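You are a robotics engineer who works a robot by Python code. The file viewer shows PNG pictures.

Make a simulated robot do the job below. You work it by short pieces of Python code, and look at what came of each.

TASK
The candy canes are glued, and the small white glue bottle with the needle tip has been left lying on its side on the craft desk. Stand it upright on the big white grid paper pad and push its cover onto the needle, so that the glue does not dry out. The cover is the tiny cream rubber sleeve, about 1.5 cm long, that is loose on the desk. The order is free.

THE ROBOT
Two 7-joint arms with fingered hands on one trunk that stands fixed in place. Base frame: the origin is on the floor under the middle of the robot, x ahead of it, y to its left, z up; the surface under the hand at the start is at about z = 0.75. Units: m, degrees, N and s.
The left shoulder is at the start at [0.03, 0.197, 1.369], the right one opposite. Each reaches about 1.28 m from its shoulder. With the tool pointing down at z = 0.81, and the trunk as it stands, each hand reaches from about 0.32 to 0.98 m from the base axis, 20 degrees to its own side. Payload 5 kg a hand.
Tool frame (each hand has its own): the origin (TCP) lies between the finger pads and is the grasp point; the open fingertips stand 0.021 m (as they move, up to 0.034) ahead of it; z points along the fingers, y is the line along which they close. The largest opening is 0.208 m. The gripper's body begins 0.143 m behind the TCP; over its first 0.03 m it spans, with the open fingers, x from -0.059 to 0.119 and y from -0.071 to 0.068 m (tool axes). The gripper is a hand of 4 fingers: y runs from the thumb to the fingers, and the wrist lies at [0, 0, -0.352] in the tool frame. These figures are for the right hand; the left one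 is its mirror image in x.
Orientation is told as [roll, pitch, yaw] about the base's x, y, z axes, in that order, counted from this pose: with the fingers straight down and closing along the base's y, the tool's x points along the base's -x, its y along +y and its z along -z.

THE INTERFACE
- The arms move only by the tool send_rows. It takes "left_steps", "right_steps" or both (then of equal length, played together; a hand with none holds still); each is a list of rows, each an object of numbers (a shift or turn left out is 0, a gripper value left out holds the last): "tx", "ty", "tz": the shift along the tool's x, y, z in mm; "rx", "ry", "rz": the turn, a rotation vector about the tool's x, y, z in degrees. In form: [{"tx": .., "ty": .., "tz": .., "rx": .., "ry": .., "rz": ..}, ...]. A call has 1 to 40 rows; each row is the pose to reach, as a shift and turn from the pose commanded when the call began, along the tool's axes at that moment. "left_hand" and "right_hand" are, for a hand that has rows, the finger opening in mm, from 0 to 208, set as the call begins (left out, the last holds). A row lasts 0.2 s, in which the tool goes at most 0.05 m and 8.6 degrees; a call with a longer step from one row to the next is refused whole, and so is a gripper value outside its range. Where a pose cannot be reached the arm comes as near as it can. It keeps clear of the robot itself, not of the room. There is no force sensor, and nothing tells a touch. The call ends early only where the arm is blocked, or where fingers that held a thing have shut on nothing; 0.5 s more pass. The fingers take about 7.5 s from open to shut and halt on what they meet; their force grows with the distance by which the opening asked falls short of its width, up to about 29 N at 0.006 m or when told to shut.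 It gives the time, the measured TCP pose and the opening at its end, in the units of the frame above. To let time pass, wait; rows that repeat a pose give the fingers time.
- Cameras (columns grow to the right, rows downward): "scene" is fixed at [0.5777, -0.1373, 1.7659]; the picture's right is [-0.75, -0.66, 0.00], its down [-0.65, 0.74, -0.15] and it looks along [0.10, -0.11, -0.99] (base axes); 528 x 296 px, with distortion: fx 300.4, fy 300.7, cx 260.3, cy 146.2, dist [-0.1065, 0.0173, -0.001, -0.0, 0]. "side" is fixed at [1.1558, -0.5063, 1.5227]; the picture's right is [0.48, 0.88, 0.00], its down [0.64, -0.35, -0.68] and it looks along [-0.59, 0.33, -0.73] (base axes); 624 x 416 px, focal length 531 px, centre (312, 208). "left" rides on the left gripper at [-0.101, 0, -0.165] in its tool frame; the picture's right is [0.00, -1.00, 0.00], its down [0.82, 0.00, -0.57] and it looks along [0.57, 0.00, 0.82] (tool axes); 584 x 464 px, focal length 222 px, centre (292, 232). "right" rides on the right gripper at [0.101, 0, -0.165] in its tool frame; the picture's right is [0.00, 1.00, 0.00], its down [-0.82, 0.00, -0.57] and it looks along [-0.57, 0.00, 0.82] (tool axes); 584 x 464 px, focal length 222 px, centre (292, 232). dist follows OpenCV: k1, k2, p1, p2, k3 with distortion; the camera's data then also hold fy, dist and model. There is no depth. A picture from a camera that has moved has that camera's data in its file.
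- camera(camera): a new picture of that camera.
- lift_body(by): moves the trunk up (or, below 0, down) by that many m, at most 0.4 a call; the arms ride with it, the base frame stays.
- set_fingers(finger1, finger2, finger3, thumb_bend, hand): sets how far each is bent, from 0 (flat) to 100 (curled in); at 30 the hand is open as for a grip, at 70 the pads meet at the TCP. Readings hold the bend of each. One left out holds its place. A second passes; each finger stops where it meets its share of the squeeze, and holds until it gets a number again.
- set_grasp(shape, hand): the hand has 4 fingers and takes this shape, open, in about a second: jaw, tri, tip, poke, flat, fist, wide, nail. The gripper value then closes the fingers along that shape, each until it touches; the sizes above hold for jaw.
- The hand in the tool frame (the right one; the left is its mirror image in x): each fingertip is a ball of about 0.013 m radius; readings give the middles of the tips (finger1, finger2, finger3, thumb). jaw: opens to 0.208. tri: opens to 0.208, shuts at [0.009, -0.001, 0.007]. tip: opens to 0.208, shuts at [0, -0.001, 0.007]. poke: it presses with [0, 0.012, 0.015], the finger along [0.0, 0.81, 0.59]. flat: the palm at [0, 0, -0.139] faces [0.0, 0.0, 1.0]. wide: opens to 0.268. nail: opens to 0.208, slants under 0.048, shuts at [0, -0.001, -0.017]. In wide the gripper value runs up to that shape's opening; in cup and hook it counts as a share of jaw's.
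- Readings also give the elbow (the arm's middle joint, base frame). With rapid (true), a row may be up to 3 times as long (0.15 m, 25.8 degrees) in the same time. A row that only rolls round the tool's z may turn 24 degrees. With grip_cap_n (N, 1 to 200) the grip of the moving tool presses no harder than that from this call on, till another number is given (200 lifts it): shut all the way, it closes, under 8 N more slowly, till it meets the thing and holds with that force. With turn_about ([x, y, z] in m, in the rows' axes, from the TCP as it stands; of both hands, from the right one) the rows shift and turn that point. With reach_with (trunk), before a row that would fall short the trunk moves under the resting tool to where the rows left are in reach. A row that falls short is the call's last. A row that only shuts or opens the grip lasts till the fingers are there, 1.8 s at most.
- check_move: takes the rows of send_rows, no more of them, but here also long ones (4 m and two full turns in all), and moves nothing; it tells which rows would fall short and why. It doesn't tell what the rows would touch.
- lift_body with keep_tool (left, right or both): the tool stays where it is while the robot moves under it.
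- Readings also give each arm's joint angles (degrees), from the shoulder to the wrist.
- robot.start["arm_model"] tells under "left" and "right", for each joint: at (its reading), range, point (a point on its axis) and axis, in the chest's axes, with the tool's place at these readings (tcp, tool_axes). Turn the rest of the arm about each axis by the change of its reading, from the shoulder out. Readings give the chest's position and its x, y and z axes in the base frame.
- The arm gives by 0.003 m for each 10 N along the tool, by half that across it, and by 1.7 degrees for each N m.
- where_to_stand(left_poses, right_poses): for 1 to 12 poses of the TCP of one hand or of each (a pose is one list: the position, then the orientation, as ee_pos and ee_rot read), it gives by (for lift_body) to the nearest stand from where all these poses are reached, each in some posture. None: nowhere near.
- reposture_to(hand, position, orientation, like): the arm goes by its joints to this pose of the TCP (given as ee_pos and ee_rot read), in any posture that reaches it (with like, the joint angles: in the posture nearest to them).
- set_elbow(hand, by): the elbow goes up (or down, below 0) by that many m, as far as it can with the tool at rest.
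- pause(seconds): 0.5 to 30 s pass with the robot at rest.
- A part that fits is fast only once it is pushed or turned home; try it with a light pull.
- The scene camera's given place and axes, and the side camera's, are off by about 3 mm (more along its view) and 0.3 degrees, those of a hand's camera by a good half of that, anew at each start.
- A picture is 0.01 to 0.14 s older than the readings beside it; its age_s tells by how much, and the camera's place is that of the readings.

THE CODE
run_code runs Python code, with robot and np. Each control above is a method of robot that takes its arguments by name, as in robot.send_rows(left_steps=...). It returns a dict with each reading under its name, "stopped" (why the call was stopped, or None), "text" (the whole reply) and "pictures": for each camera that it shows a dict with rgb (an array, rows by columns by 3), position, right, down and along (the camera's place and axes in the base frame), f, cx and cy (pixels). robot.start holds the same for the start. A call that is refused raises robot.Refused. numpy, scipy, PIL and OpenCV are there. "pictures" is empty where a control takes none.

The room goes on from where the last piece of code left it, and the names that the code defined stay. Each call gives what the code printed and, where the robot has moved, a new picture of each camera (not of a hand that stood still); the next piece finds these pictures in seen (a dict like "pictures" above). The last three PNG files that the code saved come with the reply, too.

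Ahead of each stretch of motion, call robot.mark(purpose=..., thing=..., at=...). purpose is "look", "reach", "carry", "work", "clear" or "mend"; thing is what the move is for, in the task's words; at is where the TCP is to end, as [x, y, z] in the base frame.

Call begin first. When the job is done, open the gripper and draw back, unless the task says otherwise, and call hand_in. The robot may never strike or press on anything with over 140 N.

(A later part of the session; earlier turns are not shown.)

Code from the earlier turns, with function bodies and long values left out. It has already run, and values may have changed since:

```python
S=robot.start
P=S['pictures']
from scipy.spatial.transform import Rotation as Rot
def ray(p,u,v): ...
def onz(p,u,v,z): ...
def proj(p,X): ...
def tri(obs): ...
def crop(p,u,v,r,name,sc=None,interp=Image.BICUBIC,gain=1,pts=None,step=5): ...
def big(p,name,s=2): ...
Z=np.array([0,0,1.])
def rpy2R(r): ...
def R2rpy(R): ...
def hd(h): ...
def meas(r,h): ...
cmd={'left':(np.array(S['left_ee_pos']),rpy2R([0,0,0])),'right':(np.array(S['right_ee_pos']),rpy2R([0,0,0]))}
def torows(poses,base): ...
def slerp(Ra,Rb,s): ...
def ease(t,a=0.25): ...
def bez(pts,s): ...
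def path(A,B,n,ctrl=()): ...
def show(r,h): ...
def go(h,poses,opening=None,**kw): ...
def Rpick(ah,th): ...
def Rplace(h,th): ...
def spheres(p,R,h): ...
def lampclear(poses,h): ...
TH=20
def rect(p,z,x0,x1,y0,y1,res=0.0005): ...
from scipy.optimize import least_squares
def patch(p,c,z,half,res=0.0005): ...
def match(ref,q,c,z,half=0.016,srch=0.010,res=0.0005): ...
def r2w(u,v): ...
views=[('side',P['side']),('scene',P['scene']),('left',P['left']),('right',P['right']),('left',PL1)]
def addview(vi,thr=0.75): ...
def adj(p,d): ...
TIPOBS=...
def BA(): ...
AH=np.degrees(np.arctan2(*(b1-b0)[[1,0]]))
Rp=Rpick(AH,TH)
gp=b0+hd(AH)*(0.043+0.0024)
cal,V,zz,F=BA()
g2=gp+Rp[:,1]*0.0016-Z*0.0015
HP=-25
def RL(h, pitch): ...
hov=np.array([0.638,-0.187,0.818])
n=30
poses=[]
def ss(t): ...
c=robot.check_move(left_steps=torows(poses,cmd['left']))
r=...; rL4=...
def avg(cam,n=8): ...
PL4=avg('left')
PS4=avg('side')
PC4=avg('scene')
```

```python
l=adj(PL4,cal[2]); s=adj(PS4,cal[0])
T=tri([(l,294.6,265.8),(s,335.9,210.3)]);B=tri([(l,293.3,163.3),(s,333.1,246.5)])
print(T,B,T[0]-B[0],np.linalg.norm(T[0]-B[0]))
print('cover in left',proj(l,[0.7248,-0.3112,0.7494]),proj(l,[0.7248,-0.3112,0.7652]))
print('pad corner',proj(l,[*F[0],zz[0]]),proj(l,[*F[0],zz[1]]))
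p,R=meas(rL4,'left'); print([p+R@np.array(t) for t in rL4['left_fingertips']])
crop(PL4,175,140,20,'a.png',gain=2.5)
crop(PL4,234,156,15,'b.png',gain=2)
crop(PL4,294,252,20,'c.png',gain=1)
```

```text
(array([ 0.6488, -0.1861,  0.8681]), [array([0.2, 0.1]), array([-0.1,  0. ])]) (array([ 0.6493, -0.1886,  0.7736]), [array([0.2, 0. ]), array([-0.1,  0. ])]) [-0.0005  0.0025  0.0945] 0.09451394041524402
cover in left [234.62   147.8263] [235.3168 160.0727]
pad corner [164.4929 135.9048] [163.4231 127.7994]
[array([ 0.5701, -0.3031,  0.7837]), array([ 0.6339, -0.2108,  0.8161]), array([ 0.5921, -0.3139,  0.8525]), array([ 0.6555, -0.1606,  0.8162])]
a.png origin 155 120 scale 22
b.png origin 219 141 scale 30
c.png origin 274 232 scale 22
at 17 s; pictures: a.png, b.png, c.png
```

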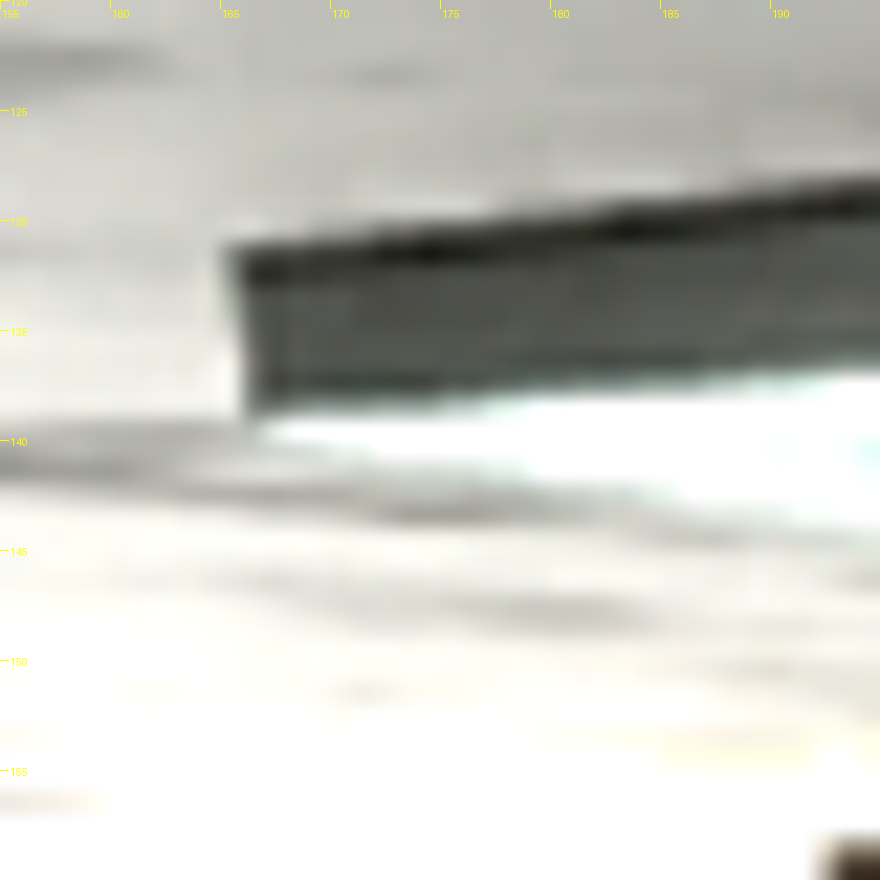

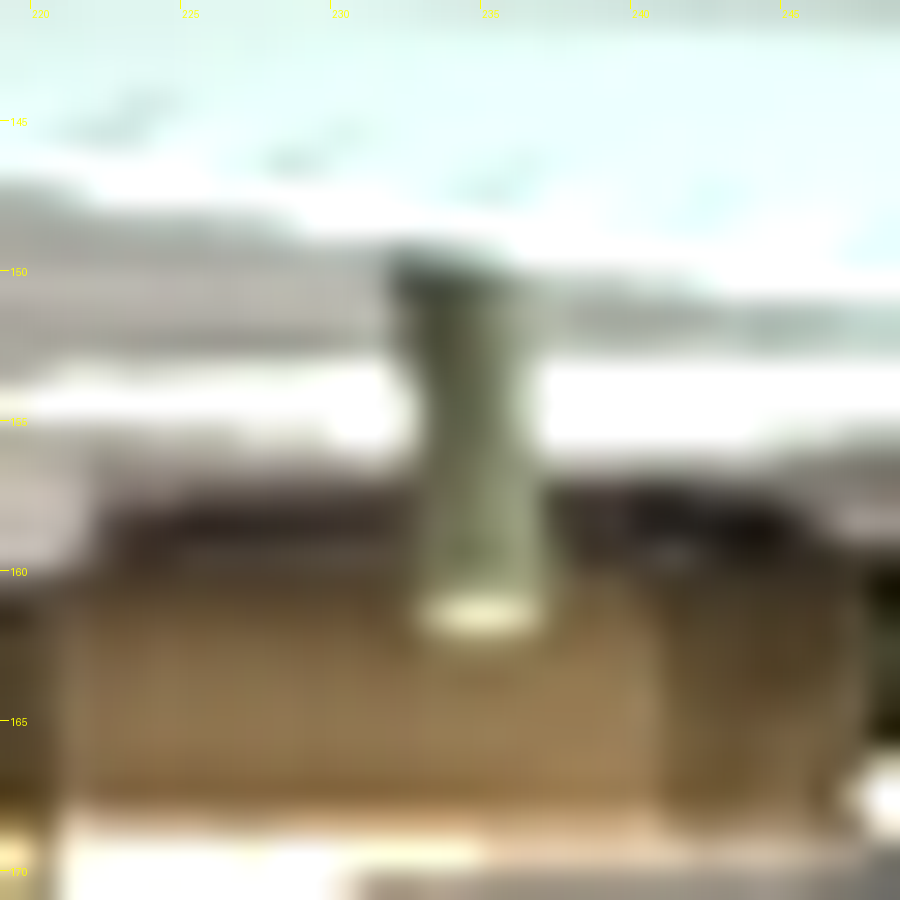

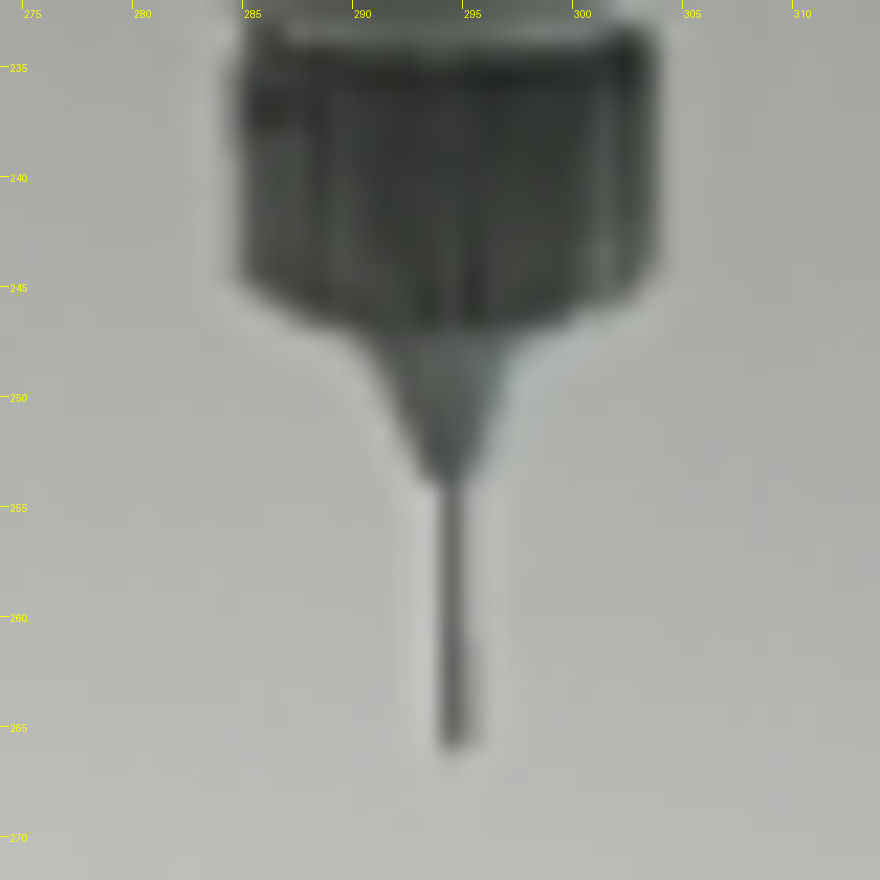

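```python
dR=Rot.from_euler('z',-4,degrees=True).as_matrix()@Rot.from_rotvec(np.radians(1.15)*hd(-20)).as_matrix()
pc,Rc=cmd['left']; piv=B[0]
pl=(piv+dR@(pc-piv)+np.array([-0.007,0,-0.0168]),dR@Rc)
mid=(pl[0]+Z*0.006,pl[1])
poses=path(cmd['left'],mid,4)+[(pl[0]+Z*d,pl[1]) for d in (0.004,0.0022,0.0008,0)]
c=robot.check_move(left_steps=torows(poses,cmd['left'])); print(c['text'])
if c['text'].startswith('every row'):
    robot.mark(purpose='carry',thing='glue bottle',at=[float(v) for v in pl[0]])
    r=go('left',poses); rL5=r
    PL5=avg('left',12);PS5=avg('side',3)
    crop(PL5,275,205,75,'a.png',gain=1.5,step=10)
    crop(PS5,333,234,30,'b.png',gain=1.2)
```

```text
every row is in reach
left fingertips at the last pose, as now bent (base frame): [[0.554, -0.297, 0.765], [0.625, -0.209, 0.799], [0.576, -0.311, 0.834], [0.65, -0.161, 0.801]]
left t 18.8 stopped None pos [0.6292, -0.1857, 0.8028] rot [-3.4, 69.9, 147.9] w 0.0248
  cmd [ 0.6308 -0.187   0.8011] [ -3.3302  69.8685 147.8718] 
  tips [[-0.037, 0.1378, -0.0009], [0.0003, 0.0242, 0.0079], [0.0362, 0.1385, -0.0004], [-0.0002, -0.0305, 0.0063]] bend [17.0, 66.0, 17.0, 64.0] 
  q [-50.8, 103.3, -25.5, 113.3, -163.7, 85.7, 108.2] elbow [0.3324, -0.1763, 1.3409] chest [0.0058, -0.0038, 1.3632]
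left noise 5.011904708682259
side noise 1.0911070010633002
a.png origin 200 130 scale 6
b.png origin 303 204 scale 15
at 19 s; pictures: scene, left, side, a.png, b.png
```

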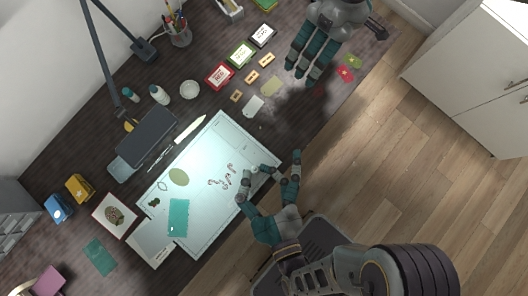

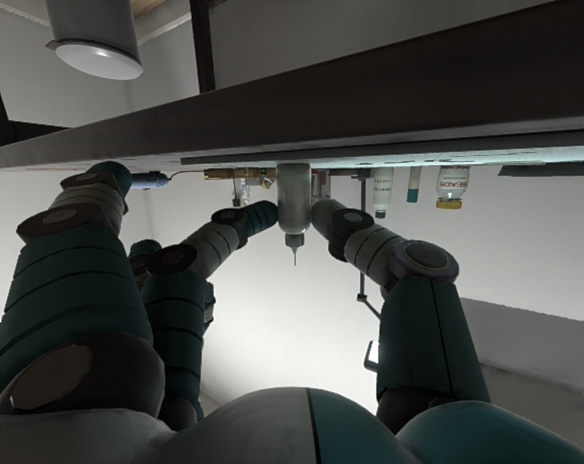

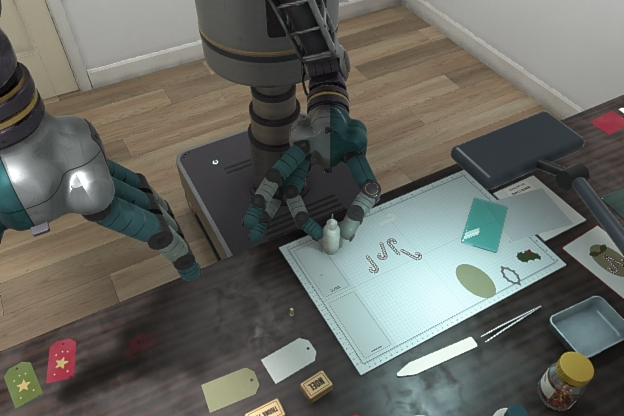

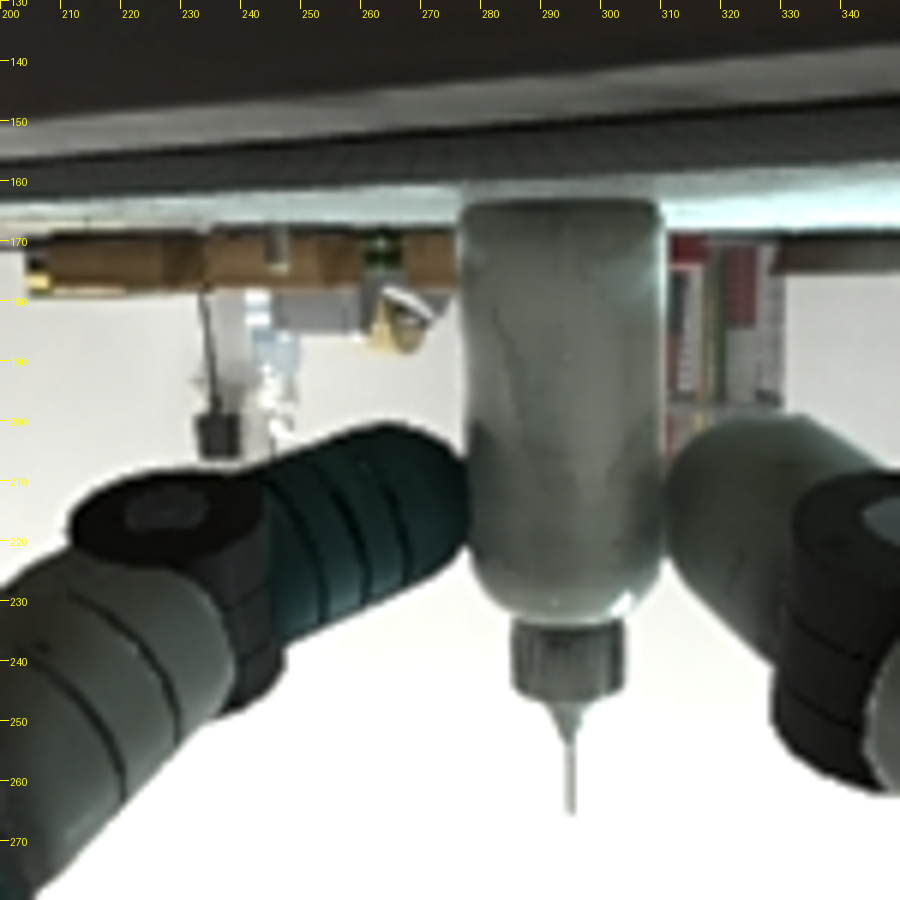

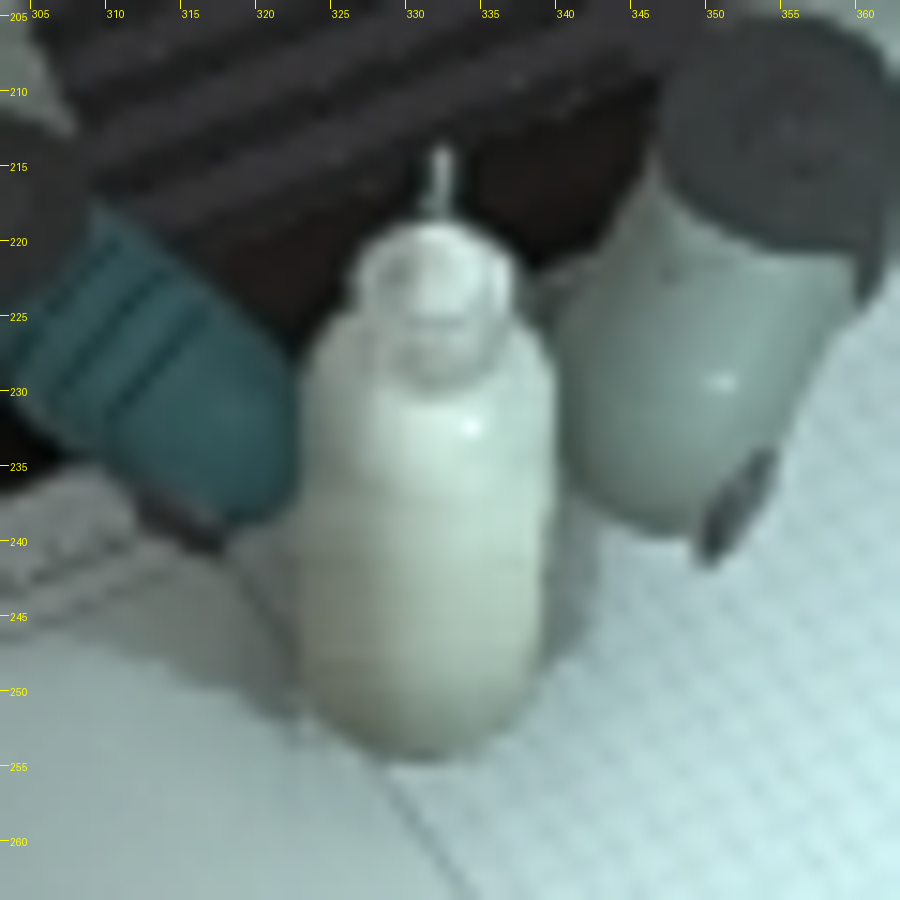

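```python
def torows(poses,base):
    p0,Rb=base; out=[]; prev=np.zeros(3)
    for p,R in poses:
        t=Rb.T@(p-p0)*1000; r=Rot.from_matrix(Rb.T@R).as_rotvec(degrees=True); nr=np.linalg.norm(r)
        if nr>90:
            alt=r*(nr-360)/nr
            if np.linalg.norm(alt-prev)<np.linalg.norm(r-prev): r=alt
        prev=r
        out.append(dict(tx=float(t[0]),ty=float(t[1]),tz=float(t[2]),rx=float(r[0]),ry=float(r[1]),rz=float(r[2])))
    return out
cov=np.array([0.7248,-0.3112,0.7505]); YP=-200
n=35; e=np.array([cov[0],cov[1],0.825])
poses=[(bez([cmd['right'][0],[0.73,-0.37,0.97],e],ease(i/n)),rpy2R([0,0,YP*ease(min(1,i/(n-6)))])) for i in range(1,n+1)]
print(lampclear(poses,'right').min())
LS=spheres(*cmd['left'],'left')
print(min(np.linalg.norm(c-c2)-r-r2 for p,R in poses for c,r in spheres(p,R,'right')[:8] for c2,r2 in LS))
c=robot.check_move(right_steps=torows(poses,cmd['right'])); print(c['text'])
if c['text'].startswith('every row'):
    robot.mark(purpose='reach',thing='cover',at=[0.7248,-0.3112,0.752])
    r=robot.set_grasp(shape='nail',hand='right'); show(r,'right')
    r=go('right',poses,opening=18); rR1=r; show(r,'left')
```

```text
0.12995513991690644
0.1481331506741766
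every row is in reach
right fingertips at the last pose, as now bent (base frame): [[0.719, -0.432, 0.819], [0.684, -0.419, 0.819], [0.649, -0.407, 0.819], [0.764, -0.199, 0.822]]
right t 19.7 stopped None pos [0.7085, -0.571, 1.001] rot [0.2, 0.1, -0.1] w 0.2082
  cmd [ 0.7086 -0.5712  1.0012] [0. 0. 0.] 
  tips [[0.037, 0.1603, -0.0146], [0.0007, 0.1161, 0.0085], [-0.0365, 0.1601, -0.0147], [0.0003, -0.1198, 0.0067]] bend [1.0, 30.0, 1.0, 24.0] 
  q [26.6, 43.6, -1.4, 78.0, -21.7, 50.9, -104.9] elbow [0.3534, -0.4604, 1.6074] chest [0.0057, -0.0038, 1.3632]
Traceback (most recent call last):
  File "code18", line 22, in <module>
    r=go('right',poses,opening=18); rR1=r; show(r,'left')
  File "code6", line 32, in go
    r=robot.send_rows(**a,**kw); cmd[h]=poses[-1]; LOG.append(r); show(r,h); return r
Refused: row 8 steps farther than a row can; nothing moved
at 20 s; pictures: scene, side
```

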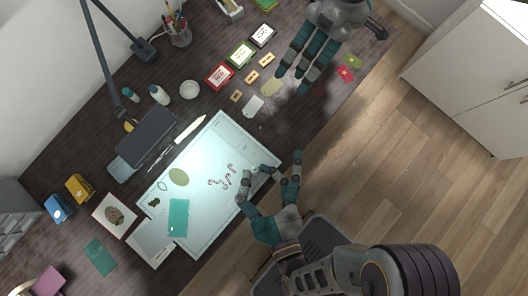

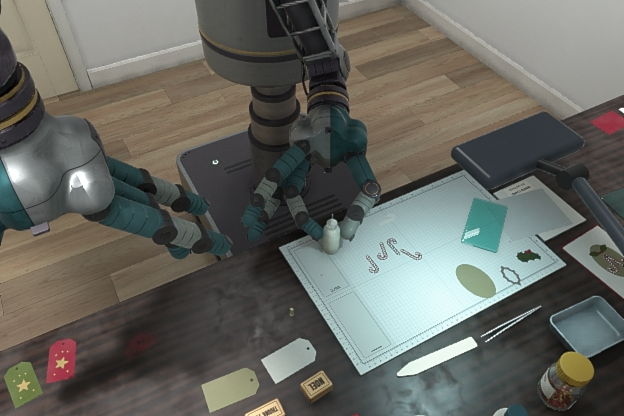

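```python
poses=[(bez([cmd['right'][0],[0.73,-0.37,0.97],e],ease(i/n)),rpy2R([0,0,YP*ease(i/n)])) for i in range(1,n+1)]
print(lampclear(poses,'right').min())
r=go('right',poses,opening=18); rR1=r; show(r,'left')
PR1=avg('right',4);PS6=avg('side',3);PL6=avg('left',10)
p,R=meas(r,'right')
crop(PR1,292,215,60,'a.png',gain=1.5,step=10,pts=[proj(PR1,p+R@np.array(t)) for t in r['right_fingertips']])
crop(PS6,290,290,35,'b.png',gain=1.8,step=10)
crop(PL6,246,205,45,'c.png',gain=1.5,step=10)
```

```text
0.1275380847883228
right t 27.9 stopped None pos [0.7229, -0.3108, 0.8279] rot [0.0, -0.2, 160.1] w 0.0175
  cmd [ 0.7248 -0.3112  0.825 ] [  0.   0. 160.] 
  tips [[0.0373, 0.1589, -0.0153], [0.0002, 0.0215, -0.0159], [-0.0372, 0.1646, -0.0201], [0.0, -0.025, -0.0182]] bend [2.0, 72.0, 0.0, 57.0] 
  q [-14.3, 68.5, -43.3, 88.1, 36.7, 34.2, 74.3] elbow [0.4793, -0.1677, 1.533] chest [0.0052, -0.0023, 1.3622]
left t 27.9 stopped None pos [0.6291, -0.1855, 0.8024] rot [-3.4, 70.0, 147.8] w 0.0248
  cmd [ 0.6308 -0.187   0.8011] [ -3.3302  69.8685 147.8718] 
  tips [[-0.0376, 0.1413, -0.0034], [0.0003, 0.0242, 0.0079], [0.0374, 0.141, -0.0023], [-0.0002, -0.0305, 0.0063]] bend [15.0, 66.0, 15.0, 64.0] 
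  q [-50.9, 103.3, -25.4, 113.3, -163.6, 85.5, 108.1] elbow [0.3323, -0.1782, 1.3469] chest [0.0052, -0.0023, 1.3622]
right noise 5.318997398244884
side noise 1.092375843998118
left noise 1.3608191522109863
a.png origin 232 155 scale 7
b.png origin 255 255 scale 12
c.png origin 201 160 scale 10
at 28 s; pictures: scene, right, side, a.png, b.png, c.png
```

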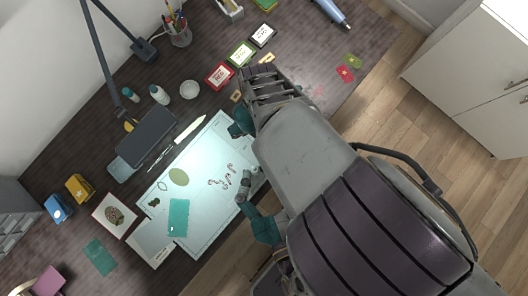

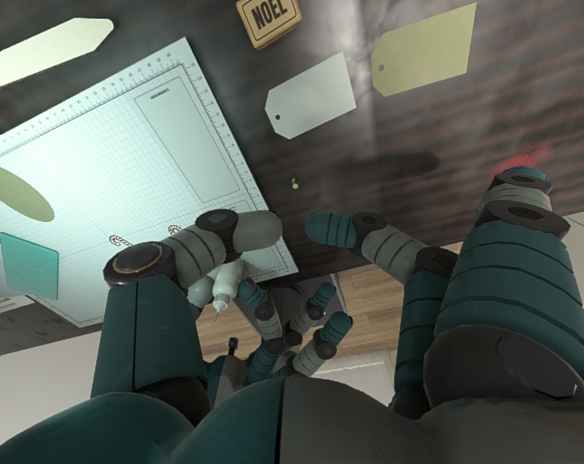

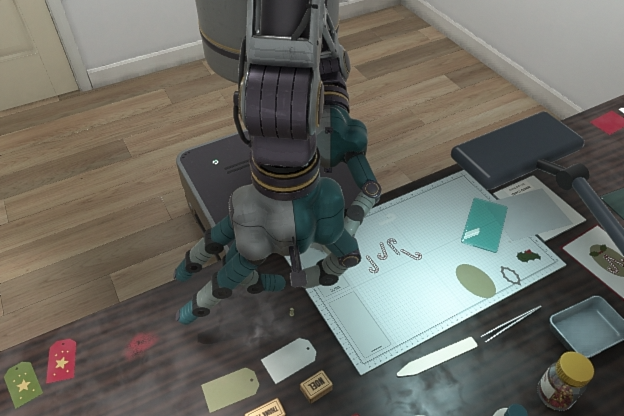

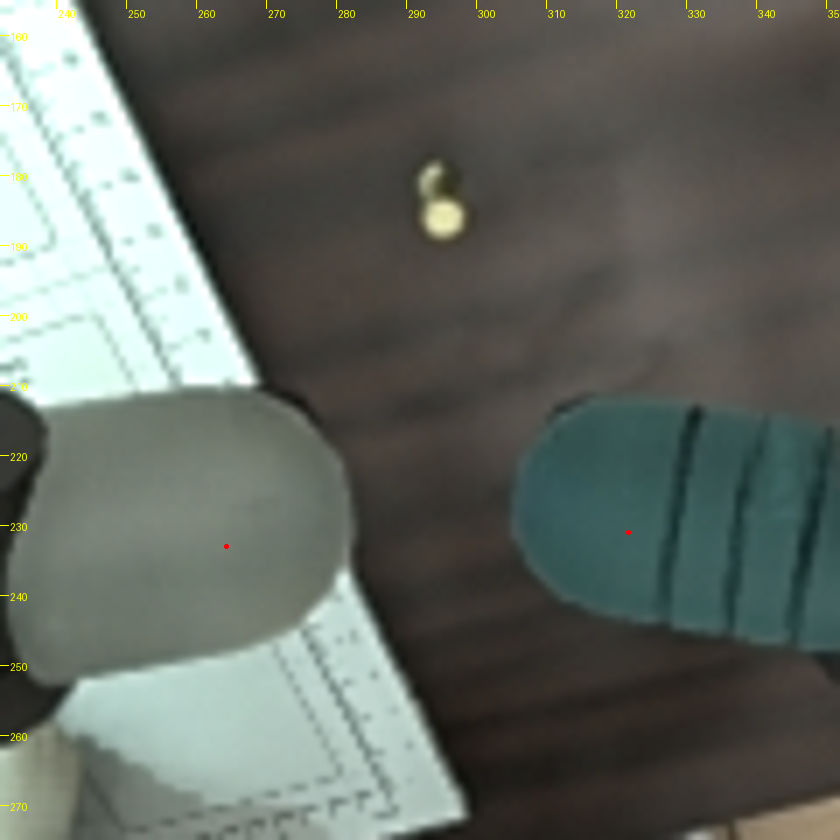

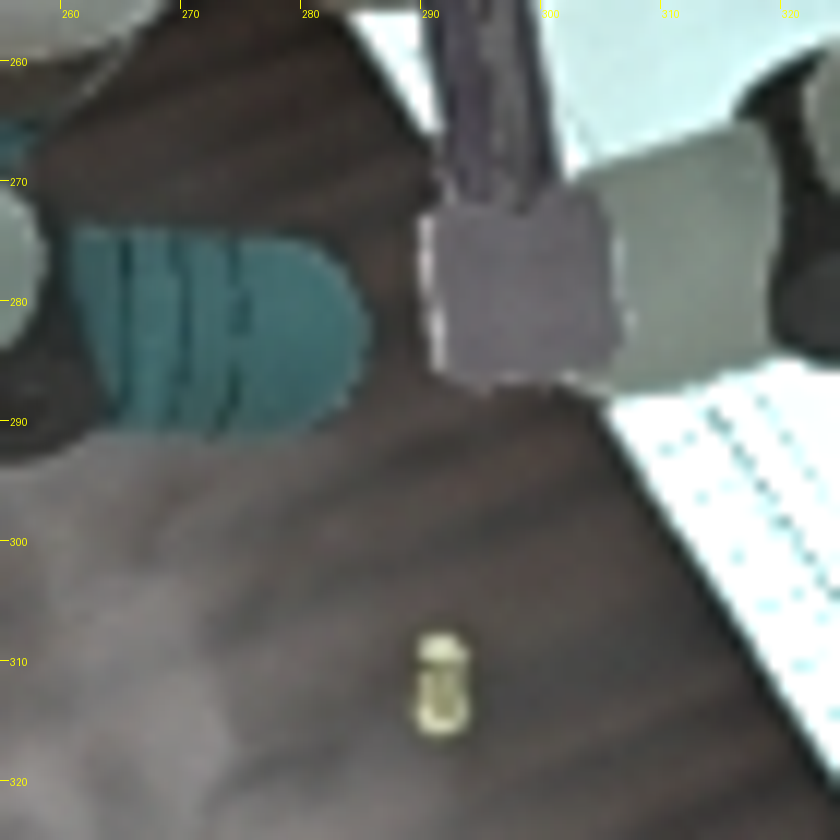

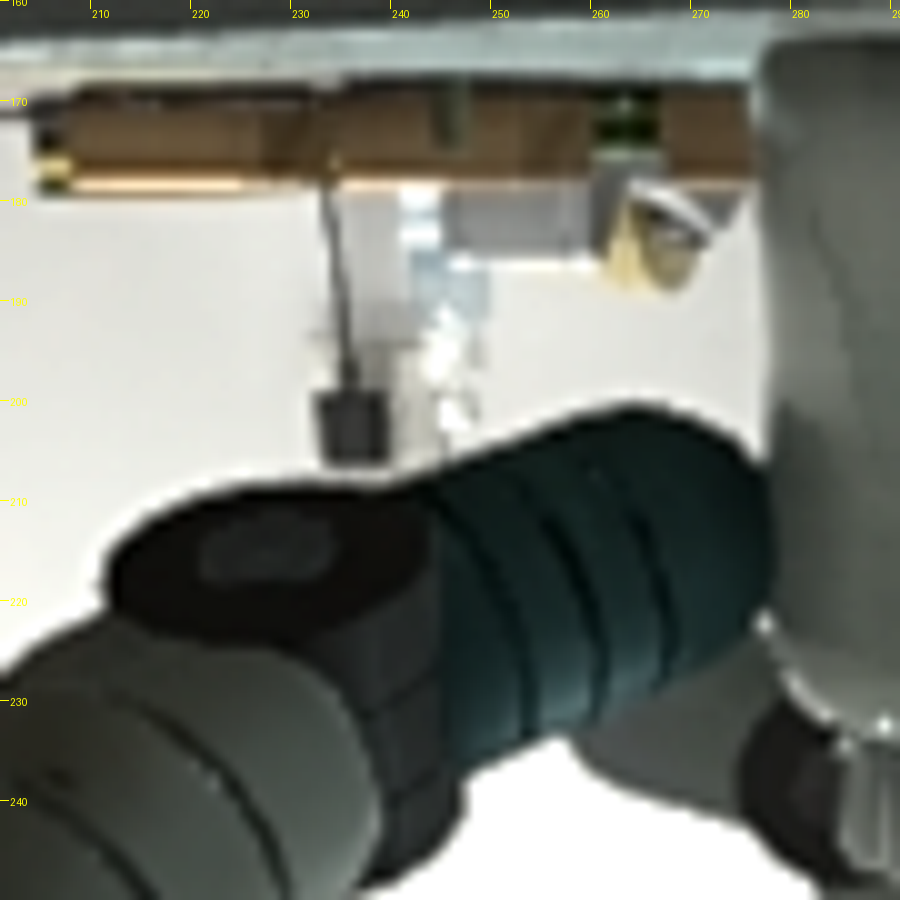

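```python
print(rR1['text'])
AM=S['arm_model']
def FK(h,q,r):
    m=AM[h]; pts=[np.array(p) for p in m['point']]+[np.array(m['tcp'])]; ax=[np.array(a)/np.linalg.norm(a) for a in m['axis']]; T=np.array(m['tool_axes']).T
    for j in range(7):
        Rj=Rot.from_rotvec(ax[j]*np.radians(q[j]-m['at'][j])).as_matrix()
        for k in range(j+1,8): pts[k]=pts[j]+Rj@(pts[k]-pts[j])
        for k in range(j+1,7): ax[k]=Rj@ax[k]
        T=Rj@T
    C=np.array(r['chest axes']).T; c=np.array(r['chest position'])
    return [c+C@p for p in pts],C@T
def armgap(pl,pr):
    def samp(p): return np.vstack([np.linspace(p[1],p[3],40),np.linspace(p[3],p[5],40)])
    a,b=samp(pl),samp(pr); D=np.linalg.norm(a[:,None]-b[None],axis=2); i,j=np.unravel_index(D.argmin(),D.shape); return round(D.min(),3),i,j
pl_,_=FK('left',rR1['left_joint angles'],rR1); pr_,Tr=FK('right',rR1['right_joint angles'],rR1)
print(np.array(pl_),np.array(pr_),armgap(pl_,pr_))
def IK(h,p,R,q0,ey,r):
    def f(q):
        P_,T=FK(h,q,r); return np.r_[(P_[7]-p)*100,Rot.from_matrix(R.T@T).as_rotvec()*10,(P_[3][1]-ey)*1]
    return least_squares(f,q0).x
for p,yaw in [(e,YP),(np.array([*cov[:2],0.752]),YP),(np.array([0.641,-0.187,0.85]),-150)]:
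    for ey in (-0.1,-0.17,-0.25,-0.3,-0.35,-0.42):
        q=IK('right',p,rpy2R([0,0,yaw]),rR1['right_joint angles'],ey,rR1); P_,_=FK('right',q,rR1)
        print(p,ey,np.round(q),P_[3],armgap(pl_,P_))
print(robot.check_move(right_steps=torows(path(cmd['right'],(np.array([*cov[:2],0.748]),cmd['right'][1]),8),cmd['right']))['text'])
```

```text
t: 27.9
left_ee_pos: [0.6291, -0.1855, 0.8024]
left_ee_rot: [-3.4, 70.0, 147.8]
left_grip_width: 0.0248
left_shape: tip
left_bend: [15.0, 66.0, 15.0, 64.0]
left_fingertips: [[-0.0376, 0.1413, -0.0034], [0.0003, 0.0242, 0.0079], [0.0374, 0.141, -0.0023], [-0.0002, -0.0305, 0.0063]]
left_joint angles: [-50.9, 103.3, -25.4, 113.3, -163.6, 85.5, 108.1]
left_elbow: [0.3323, -0.1782, 1.3469]
right_ee_pos: [0.7229, -0.3108, 0.8279]
right_ee_rot: [0.0, -0.2, 160.1]
right_grip_width: 0.0175
right_shape: nail
right_bend: [2.0, 72.0, 0.0, 57.0]
right_fingertips: [[0.0373, 0.1589, -0.0153], [0.0002, 0.0215, -0.0159], [-0.0372, 0.1646, -0.0201], [0.0, -0.025, -0.0182]]
right_joint angles: [-14.3, 68.5, -43.3, 88.1, 36.7, 34.2, 74.3]
right_elbow: [0.4793, -0.1677, 1.533]
right joints allow a turn about the tool's z of: [30.0, -310.0]
trunk travel left (down, up): [-0.217, 0.273]
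chest position: [0.0052, -0.0023, 1.3622]
chest axes: [[1.0, 0.0, -0.0039], [0.0, 1.0, 0.0016], [0.0039, -0.0016, 1.0]]
[[ 0.0291  0.1356  1.1967]
 [ 0.0289  0.1965  1.364 ]
 [ 0.1169  0.0834  1.3702]
 [ 0.3312 -0.176   1.3427]
 [ 0.351  -0.1479  1.1989]
 [ 0.334  -0.0254  0.9253]
 [ 0.3918 -0.057   0.9015]
 [ 0.6248 -0.184   0.8059]] [[ 0.0291 -0.1361  1.1967]
 [ 0.0289 -0.1972  1.3639]
 [ 0.1583 -0.1843  1.4247]
 [ 0.4786 -0.1684  1.5304]
 [ 0.5816 -0.2102  1.4331]
 [ 0.719  -0.3084  1.1848]
 [ 0.7191 -0.3084  1.1148]
 [ 0.7194 -0.3084  0.8326]] (np.float64(0.12), np.int64(36), np.int64(21))
[ 0.7248 -0.3112  0.825 ] -0.1 [-21.  78. -57.  87.  58.  43.  62.] [ 0.4837 -0.1     1.4841] (np.float64(0.087), np.int64(34), np.int64(21))
[ 0.7248 -0.3112  0.825 ] -0.17 [-14.  70. -43.  87.  37.  35.  74.] [ 0.4821 -0.17    1.5208] (np.float64(0.115), np.int64(36), np.int64(21))
[ 0.7248 -0.3112  0.825 ] -0.25 [ -4.  63. -27.  87.   8.  30.  95.] [ 0.4736 -0.25    1.5378] (np.float64(0.14), np.int64(39), np.int64(22))
[ 0.7248 -0.3112  0.825 ] -0.3 [  3.  61. -16.  87. -12.  30. 109.] [ 0.4651 -0.3     1.5368] (np.float64(0.153), np.int64(39), np.int64(21))
[ 0.7248 -0.3112  0.825 ] -0.35 [ 11.  60.  -4.  87. -31.  33. 123.] [ 0.4542 -0.35    1.5267] (np.float64(0.167), np.int64(39), np.int64(21))
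[ 0.7248 -0.3112  0.825 ] -0.42 [ 24.  61.  15.  87. -54.  41. 137.] [ 0.434  -0.42    1.4942] (np.float64(0.187), np.int64(39), np.int64(19))
[ 0.7248 -0.3112  0.752 ] -0.1 [-18.  85. -57.  82.  64.  42.  60.] [ 0.4959 -0.1     1.4203] (np.float64(0.052), np.int64(35), np.int64(22))
[ 0.7248 -0.3112  0.752 ] -0.17 [-11.  77. -43.  82.  42.  33.  72.] [ 0.499  -0.17    1.4591] (np.float64(0.08), np.int64(38), np.int64(23))
[ 0.7248 -0.3112  0.752 ] -0.25 [ -1.  70. -26.  82.  10.  27.  93.] [ 0.4927 -0.25    1.4774] (np.float64(0.106), np.int64(39), np.int64(23))
[ 0.7248 -0.3112  0.752 ] -0.3 [  6.  68. -15.  82. -12.  27. 109.] [ 0.4843 -0.3     1.4769] (np.float64(0.125), np.int64(39), np.int64(22))
[ 0.7248 -0.3112  0.752 ] -0.35 [ 13.  67.  -4.  82. -33.  30. 124.] [ 0.4725 -0.35    1.4671] (np.float64(0.143), np.int64(39), np.int64(22))
[ 0.7248 -0.3112  0.752 ] -0.42 [ 25.  68.  14.  82. -58.  39. 139.] [ 0.4487 -0.42    1.4341] (np.float64(0.171), np.int64(39), np.int64(20))
[ 0.641 -0.187  0.85 ] -0.1 [-26.  64. -40. 104.  38.  25.  29.] [ 0.4419 -0.1     1.5891] (np.float64(0.141), np.int64(31), np.int64(18))
[ 0.641 -0.187  0.85 ] -0.17 [-17.  59. -28. 104.  10.  21.  53.] [ 0.4461 -0.17    1.6004] (np.float64(0.157), np.int64(33), np.int64(18))
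[ 0.641 -0.187  0.85 ] -0.25 [ -5.  56. -12. 104. -27.  22.  83.] [ 0.4462 -0.25    1.5959] (np.float64(0.17), np.int64(36), np.int64(18))
[ 0.641 -0.187  0.85 ] -0.3 [  3.  55.  -2. 104. -45.  27.  97.] [ 0.4437 -0.3     1.5832] (np.float64(0.177), np.int64(38), np.int64(19))
[ 0.641 -0.187  0.85 ] -0.35 [ 11.  55.   9. 104. -58.  33. 107.] [ 0.439  -0.35    1.5621] (np.float64(0.183), np.int64(39), np.int64(20))
[ 0.641 -0.187  0.85 ] -0.42 [ 24.  59.  26. 104. -73.  44. 115.] [ 0.4273 -0.42    1.5136] (np.float64(0.193), np.int64(39), np.int64(19))
every row is in reach
right fingertips at the last pose, as now bent (base frame): [[0.704, -0.472, 0.766], [0.716, -0.33, 0.767], [0.633, -0.452, 0.771], [0.732, -0.287, 0.769]]
at 28 s; pictures: scene, side
```

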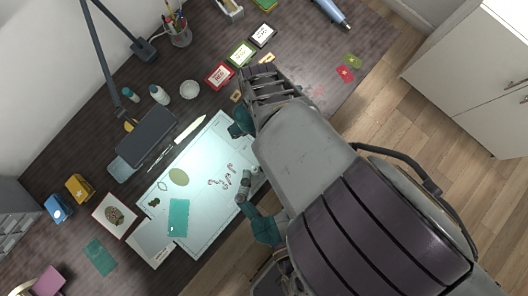

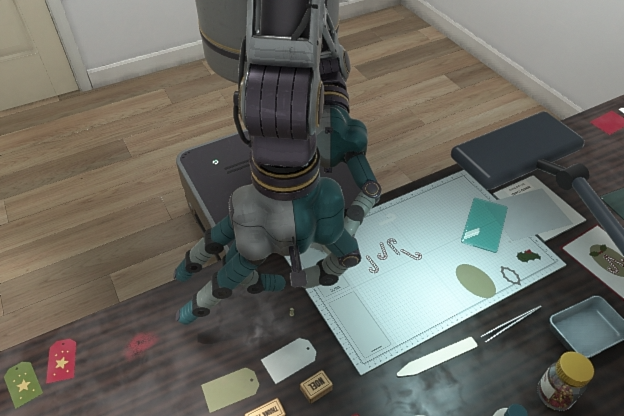

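```python
q0=np.array(rR1['right_joint angles']); p0=FK('right',q0,rR1)[0][7]
q1=IK('right',p0-Z*0.003,FK('right',q0,rR1)[1],q0,-0.41,rR1); print(q1)
dev=[]
for s_ in np.linspace(0,1,7):
    P_,T=FK('right',q0+(q1-q0)*s_,rR1); dev.append(P_[7]-p0); print(P_[7]-p0,R2rpy(T),armgap(pl_,P_))
dev=np.array(dev)
if dev[:,2].min()>-0.025 and np.abs(dev).max()<0.09:
    robot.mark(purpose='reach',thing='cover',at=[0.7248,-0.3112,0.752])
    r=robot.reposture_to(hand='right',position=[float(v) for v in e],orientation=[0,0,160],like=[float(v) for v in q1])
    show(r,'right'); show(r,'left'); rR2=r
```

```text
[ 21.5125  59.382   11.6727  87.9536 -50.885   39.0896 135.9324]
[0. 0. 0.] [ -0.0041   0.0471 160.1609] (np.float64(0.12), np.int64(36), np.int64(21))
[-0.0436  0.0141 -0.0267] [  0.1205  -6.1433 160.0725] (np.float64(0.124), np.int64(38), np.int64(22))
[-0.0705  0.0246 -0.0404] [  0.2859  -9.9369 160.4874] (np.float64(0.129), np.int64(39), np.int64(22))
[-0.0791  0.0293 -0.0443] [  0.4099 -11.1873 161.0823] (np.float64(0.139), np.int64(39), np.int64(22))
[-0.0695  0.0274 -0.0399] [  0.4592  -9.862  161.4709] (np.float64(0.153), np.int64(39), np.int64(21))
[-0.0424  0.0179 -0.0269] [  0.3738  -6.0503 161.2709] (np.float64(0.169), np.int64(39), np.int64(20))
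[-0.     0.    -0.003] [ -0.0041   0.0471 160.1609] (np.float64(0.187), np.int64(39), np.int64(19))
at 28 s; pictures: none, as the robot has not moved
```

```python
robot.mark(purpose='reach',thing='cover',at=[0.7248,-0.3112,0.752])
try:
    r=robot.set_elbow(hand='right',by=0.02); print(r['text'][:300]); show(r,'right'); show(r,'left'); rR2=r
    print(armgap(FK('left',r['left_joint angles'],r)[0],FK('right',r['right_joint angles'],r)[0]))
except robot.Refused as ex: print('refused',ex)
```

```text
t: 29.2
left_ee_pos: [0.6293, -0.1855, 0.8023]
left_ee_rot: [-3.3, 70.0, 147.8]
left_grip_width: 0.0264
left_shape: tip
left_bend: [15.0, 66.0, 16.0, 64.0]
left_fingertips: [[-0.0365, 0.1413, -0.002], [0.0003, 0.0242, 0.0079], [0.0369, 0.14, -0.0016], [-0.0002, -0.0305, 0.0063]]
left_joint angles: [
right t 29.2 stopped None pos [0.7247, -0.31, 0.8286] rot [0.1, -0.2, 160.1] w 0.0175
  cmd [ 0.7248 -0.3112  0.825 ] [  0.   0. 160.] 
  tips [[0.0373, 0.1589, -0.0153], [0.0002, 0.0215, -0.0159], [-0.0372, 0.1646, -0.0201], [0.0, -0.025, -0.0182]] bend [2.0, 72.0, 0.0, 57.0] 
  q [-7.6, 63.7, -32.1, 88.1, 16.9, 30.5, 88.2] elbow [0.4743, -0.2227, 1.544] chest [0.0054, -0.0024, 1.362]
left t 29.2 stopped None pos [0.6293, -0.1855, 0.8023] rot [-3.3, 70.0, 147.8] w 0.0264
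  cmd [ 0.6308 -0.187   0.8011] [ -3.3302  69.8685 147.8718] 
  tips [[-0.0365, 0.1413, -0.002], [0.0003, 0.0242, 0.0079], [0.0369, 0.14, -0.0016], [-0.0002, -0.0305, 0.0063]] bend [15.0, 66.0, 16.0, 64.0] 
  q [-50.9, 103.2, -25.5, 113.3, -163.7, 85.5, 108.1] elbow [0.3323, -0.1782, 1.3469] chest [0.0054, -0.0024, 1.362]
(np.float64(0.138), np.int64(38), np.int64(21))
at 29 s; pictures: scene, side
```

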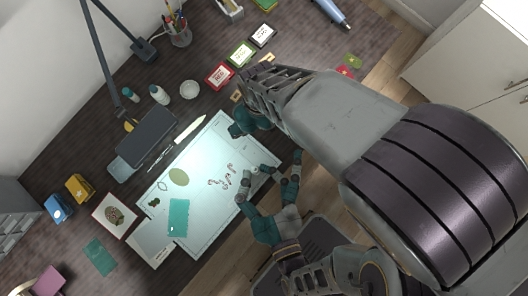

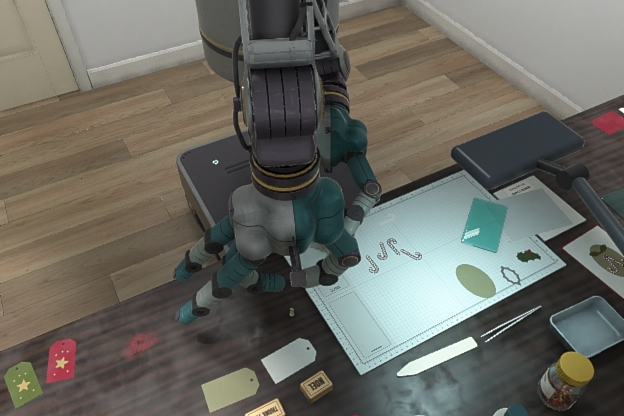

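```python
PR2=avg('right',4)
views.append(('right',PR1)); addview(6,0.72)
views.append(('right',PR2)); addview(7,0.72)
p,R=meas(rR1,'right')
TIPOBS+= [(6,p+R@np.array(rR1['right_fingertips'][1]),np.array([321.7,227.6])),(6,p+R@np.array(rR1['right_fingertips'][3]),np.array([263.3,229.3]))]
cal,V,zz,F=BA()
def camintool(q,r,h):
    p,R=meas(r,h); return R.T@(q['position']-p),R.T@np.column_stack([q['right'],q['down'],q['along']])
print(camintool(PR1,rR1,'right'),camintool(PR2,rR2,'right'),camintool(P['right'],S,'right'))
print('cover top',tri([(V[0],291.8,309.0),(V[2],555.9,157.5),(V[3],439.7,155.9),(V[4],136.5,126.0),(V[5],98.8,112.4),(V[6],295.2,186.1)]))
print('cover bot',tri([(V[0],291.8,314.6),(V[2],548.3,155.1),(V[3],434.3,153.9),(V[4],145.0,128.2),(V[5],112.8,117.0),(V[6],294.9,181.0)]))
print(V[6]['position']-adj(PR1,cal[3])['position'],V[7]['position']-adj(PR2,cal[3])['position'])
crop(PR2,294,200,36,'a.png',gain=1.5)
```

```text
right noise 5.891587190461312
6 [(0, 0.97, [1.6, -4.6]), (1, 0.9, [-0.7, -4.4]), (7, 0.84, [1.0, -4.8]), (8, 0.97, [-0.2, -5.5]), (10, 0.98, [-0.1, -4.4]), (11, 0.89, [0.2, -3.2]), (14, 0.99, [1.0, -7.6]), (20, 0.99, [-0.3, -3.2]), (21, 0.97, [1.1, -7.7])]
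7 [(0, 0.98, [1.6, -4.4]), (1, 0.9, [-0.6, -4.7]), (7, 0.82, [1.1, -4.9]), (8, 0.97, [-0.0, -5.7]), (10, 0.98, [-0.0, -4.6]), (11, 0.9, [0.3, -3.5]), (14, 0.98, [1.3, -7.6]), (20, 0.99, [-0.3, -3.4]), (21, 0.97, [1.3, -7.6])]
cost 35.34020909042465 92 z [0.7556 0.7502] [0.0008 0.0009]
[[-1.7738 -0.4003  0.419  -0.0429 -0.0815 -0.0837]
 [ 1.0807 -2.7736 -1.1348  0.4743  0.1656  0.1277]
 [-0.3109 -0.4512  0.9034  0.0112  0.0972 -0.0176]
 [-0.32    2.4983  0.4328  0.0752  0.0199 -0.2187]]
(array([ 0.1027, -0.0021, -0.1644]), array([[-0.0061, -0.8208, -0.5712],
       [ 1.    , -0.0049, -0.0036],
       [ 0.0002, -0.5712,  0.8208]])) (array([ 0.1014,  0.    , -0.164 ]), array([[-0.0064, -0.8206, -0.5713],
       [ 1.    , -0.0049, -0.0041],
       [ 0.0007, -0.5714,  0.8207]])) (array([ 0.0992, -0.0001, -0.1652]), array([[-0.0022, -0.8198, -0.5725],
       [ 1.    , -0.0023, -0.0004],
       [-0.001 , -0.5725,  0.8199]]))
cover top (array([ 0.7253, -0.3113,  0.7655]), [array([-0.1,  0.1]), array([0.1, 0.4]), array([-0.6,  0.6]), array([ 0.4, -0. ]), array([0.5, 0.5]), array([-0.3,  0.6])])
cover bot (array([ 0.7255, -0.3119,  0.7501]), [array([-0. , -0.2]), array([-0.1,  0.1]), array([-0.2,  0.3]), array([0.3, 0.2]), array([0.1, 0. ]), array([ 0.3, -0.1])])
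[0.     0.0002 0.    ] [-0.0001  0.0005 -0.0001]
a.png origin 258 164 scale 12
at 29 s; pictures: a.png
```

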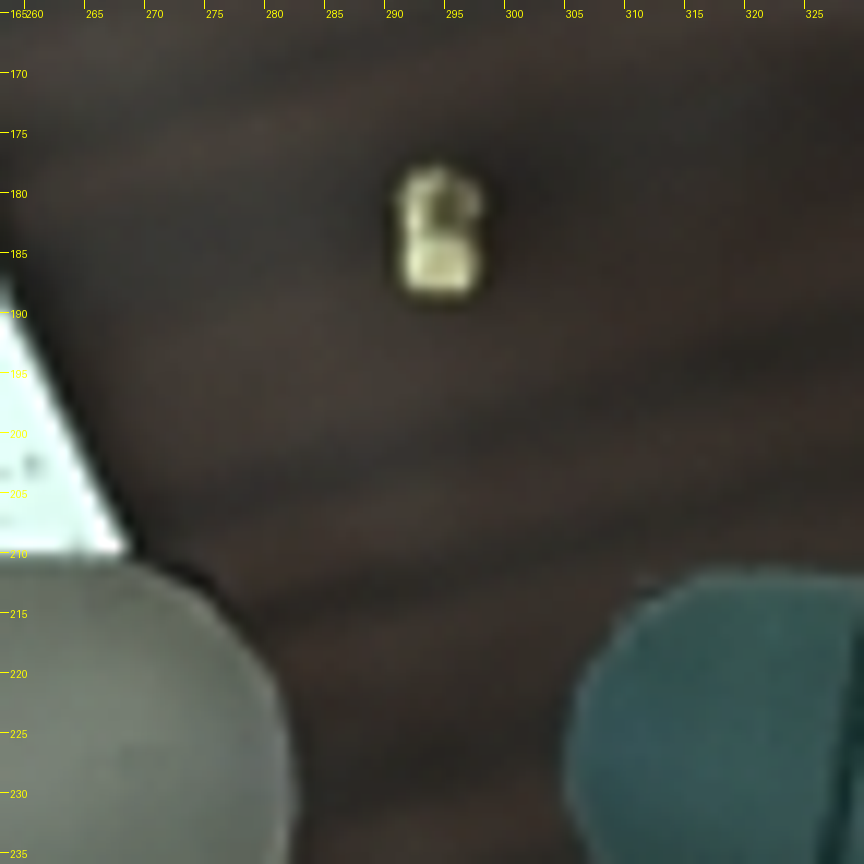

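```python
def atdepth(q,u,v,d):
    o,dr=ray(q,u,v); return o+dr*d/(dr@q['along'])
def gapc(q):
    f=atdepth(q,321.7,227.6,0.1797); t=atdepth(q,263.3,229.3,0.1778)
    return t+(f-t)*(293.7-263.3)/(321.7-263.3),f,t
print(PR1['position'],PR2['position'])
g,f_,t_=gapc(V[7]); print(g,f_,t_)
cov=np.array([0.7254,-0.3116,0.7502])
d=np.array([cov[0]-g[0],cov[1]-g[1],0.795-g[2]]); print(d)
cmd['right']=(np.array([0.7248,-0.3108,0.8285]),cmd['right'][1])
tgt=(cmd['right'][0]+d,cmd['right'][1])
robot.mark(purpose='reach',thing='cover',at=[float(tgt[0][0]),float(tgt[0][1]),0.751])
r=go('right',path(cmd['right'],tgt,8)); rR3=r; show(r,'left')
print(armgap(FK('left',r['left_joint angles'],r)[0],FK('right',r['right_joint angles'],r)[0]))
PR3=avg('right',4);PS7=avg('side',3);PL7=avg('left',10)
print(gapc(adj(PR3,cal[3])))
crop(PR3,294,212,36,'a.png',gain=1.5)
crop(PS7,290,303,30,'b.png',gain=1.8)
crop(PL7,246,188,30,'c.png',gain=1.5)
```

```text
[ 0.8207 -0.344   0.9919] [ 0.8207 -0.3445  0.9922]
[ 0.7241 -0.3099  0.845 ] [ 0.7164 -0.3311  0.8439] [ 0.7324 -0.2869  0.8463]
[ 0.0013 -0.0017 -0.05  ]
right t 31.2 stopped None pos [0.7255, -0.3124, 0.7778] rot [0.0, -0.3, 160.2] w 0.0175
  cmd [ 0.7261 -0.3125  0.7785] [  0.   0. 160.] 
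  tips [[0.0373, 0.1589, -0.0153], [0.0002, 0.0215, -0.0159], [-0.0372, 0.1646, -0.0201], [0.0, -0.025, -0.0182]] bend [2.0, 72.0, 0.0, 57.0] 
  q [-4.5, 68.1, -29.9, 84.8, 16.3, 28.4, 88.6] elbow [0.4898, -0.2336, 1.5023] chest [0.0052, -0.0026, 1.3638]
left t 31.2 stopped None pos [0.6296, -0.1855, 0.8025] rot [-3.3, 69.9, 147.8] w 0.0261
  cmd [ 0.6308 -0.187   0.8011] [ -3.3302  69.8685 147.8718] 
  tips [[-0.0365, 0.1413, -0.002], [0.0003, 0.0242, 0.0079], [0.0376, 0.1396, -0.0025], [-0.0002, -0.0305, 0.0063]] bend [15.0, 66.0, 16.0, 64.0] 
  q [-50.8, 103.3, -25.5, 113.2, -163.7, 85.5, 108.1] elbow [0.3342, -0.176, 1.3442] chest [0.0052, -0.0026, 1.3638]
(np.float64(0.117), np.int64(39), np.int64(23))
right noise 1.3512667695418552
side noise 1.0961430883088497
left noise 1.8113051008442285
(array([ 0.7258, -0.3138,  0.7946]), array([ 0.7181, -0.335 ,  0.7935]), array([ 0.7341, -0.2908,  0.7959]))
a.png origin 258 176 scale 12
b.png origin 260 273 scale 15
c.png origin 216 158 scale 15
at 31 s; pictures: scene, right, side, a.png, b.png, c.png
```

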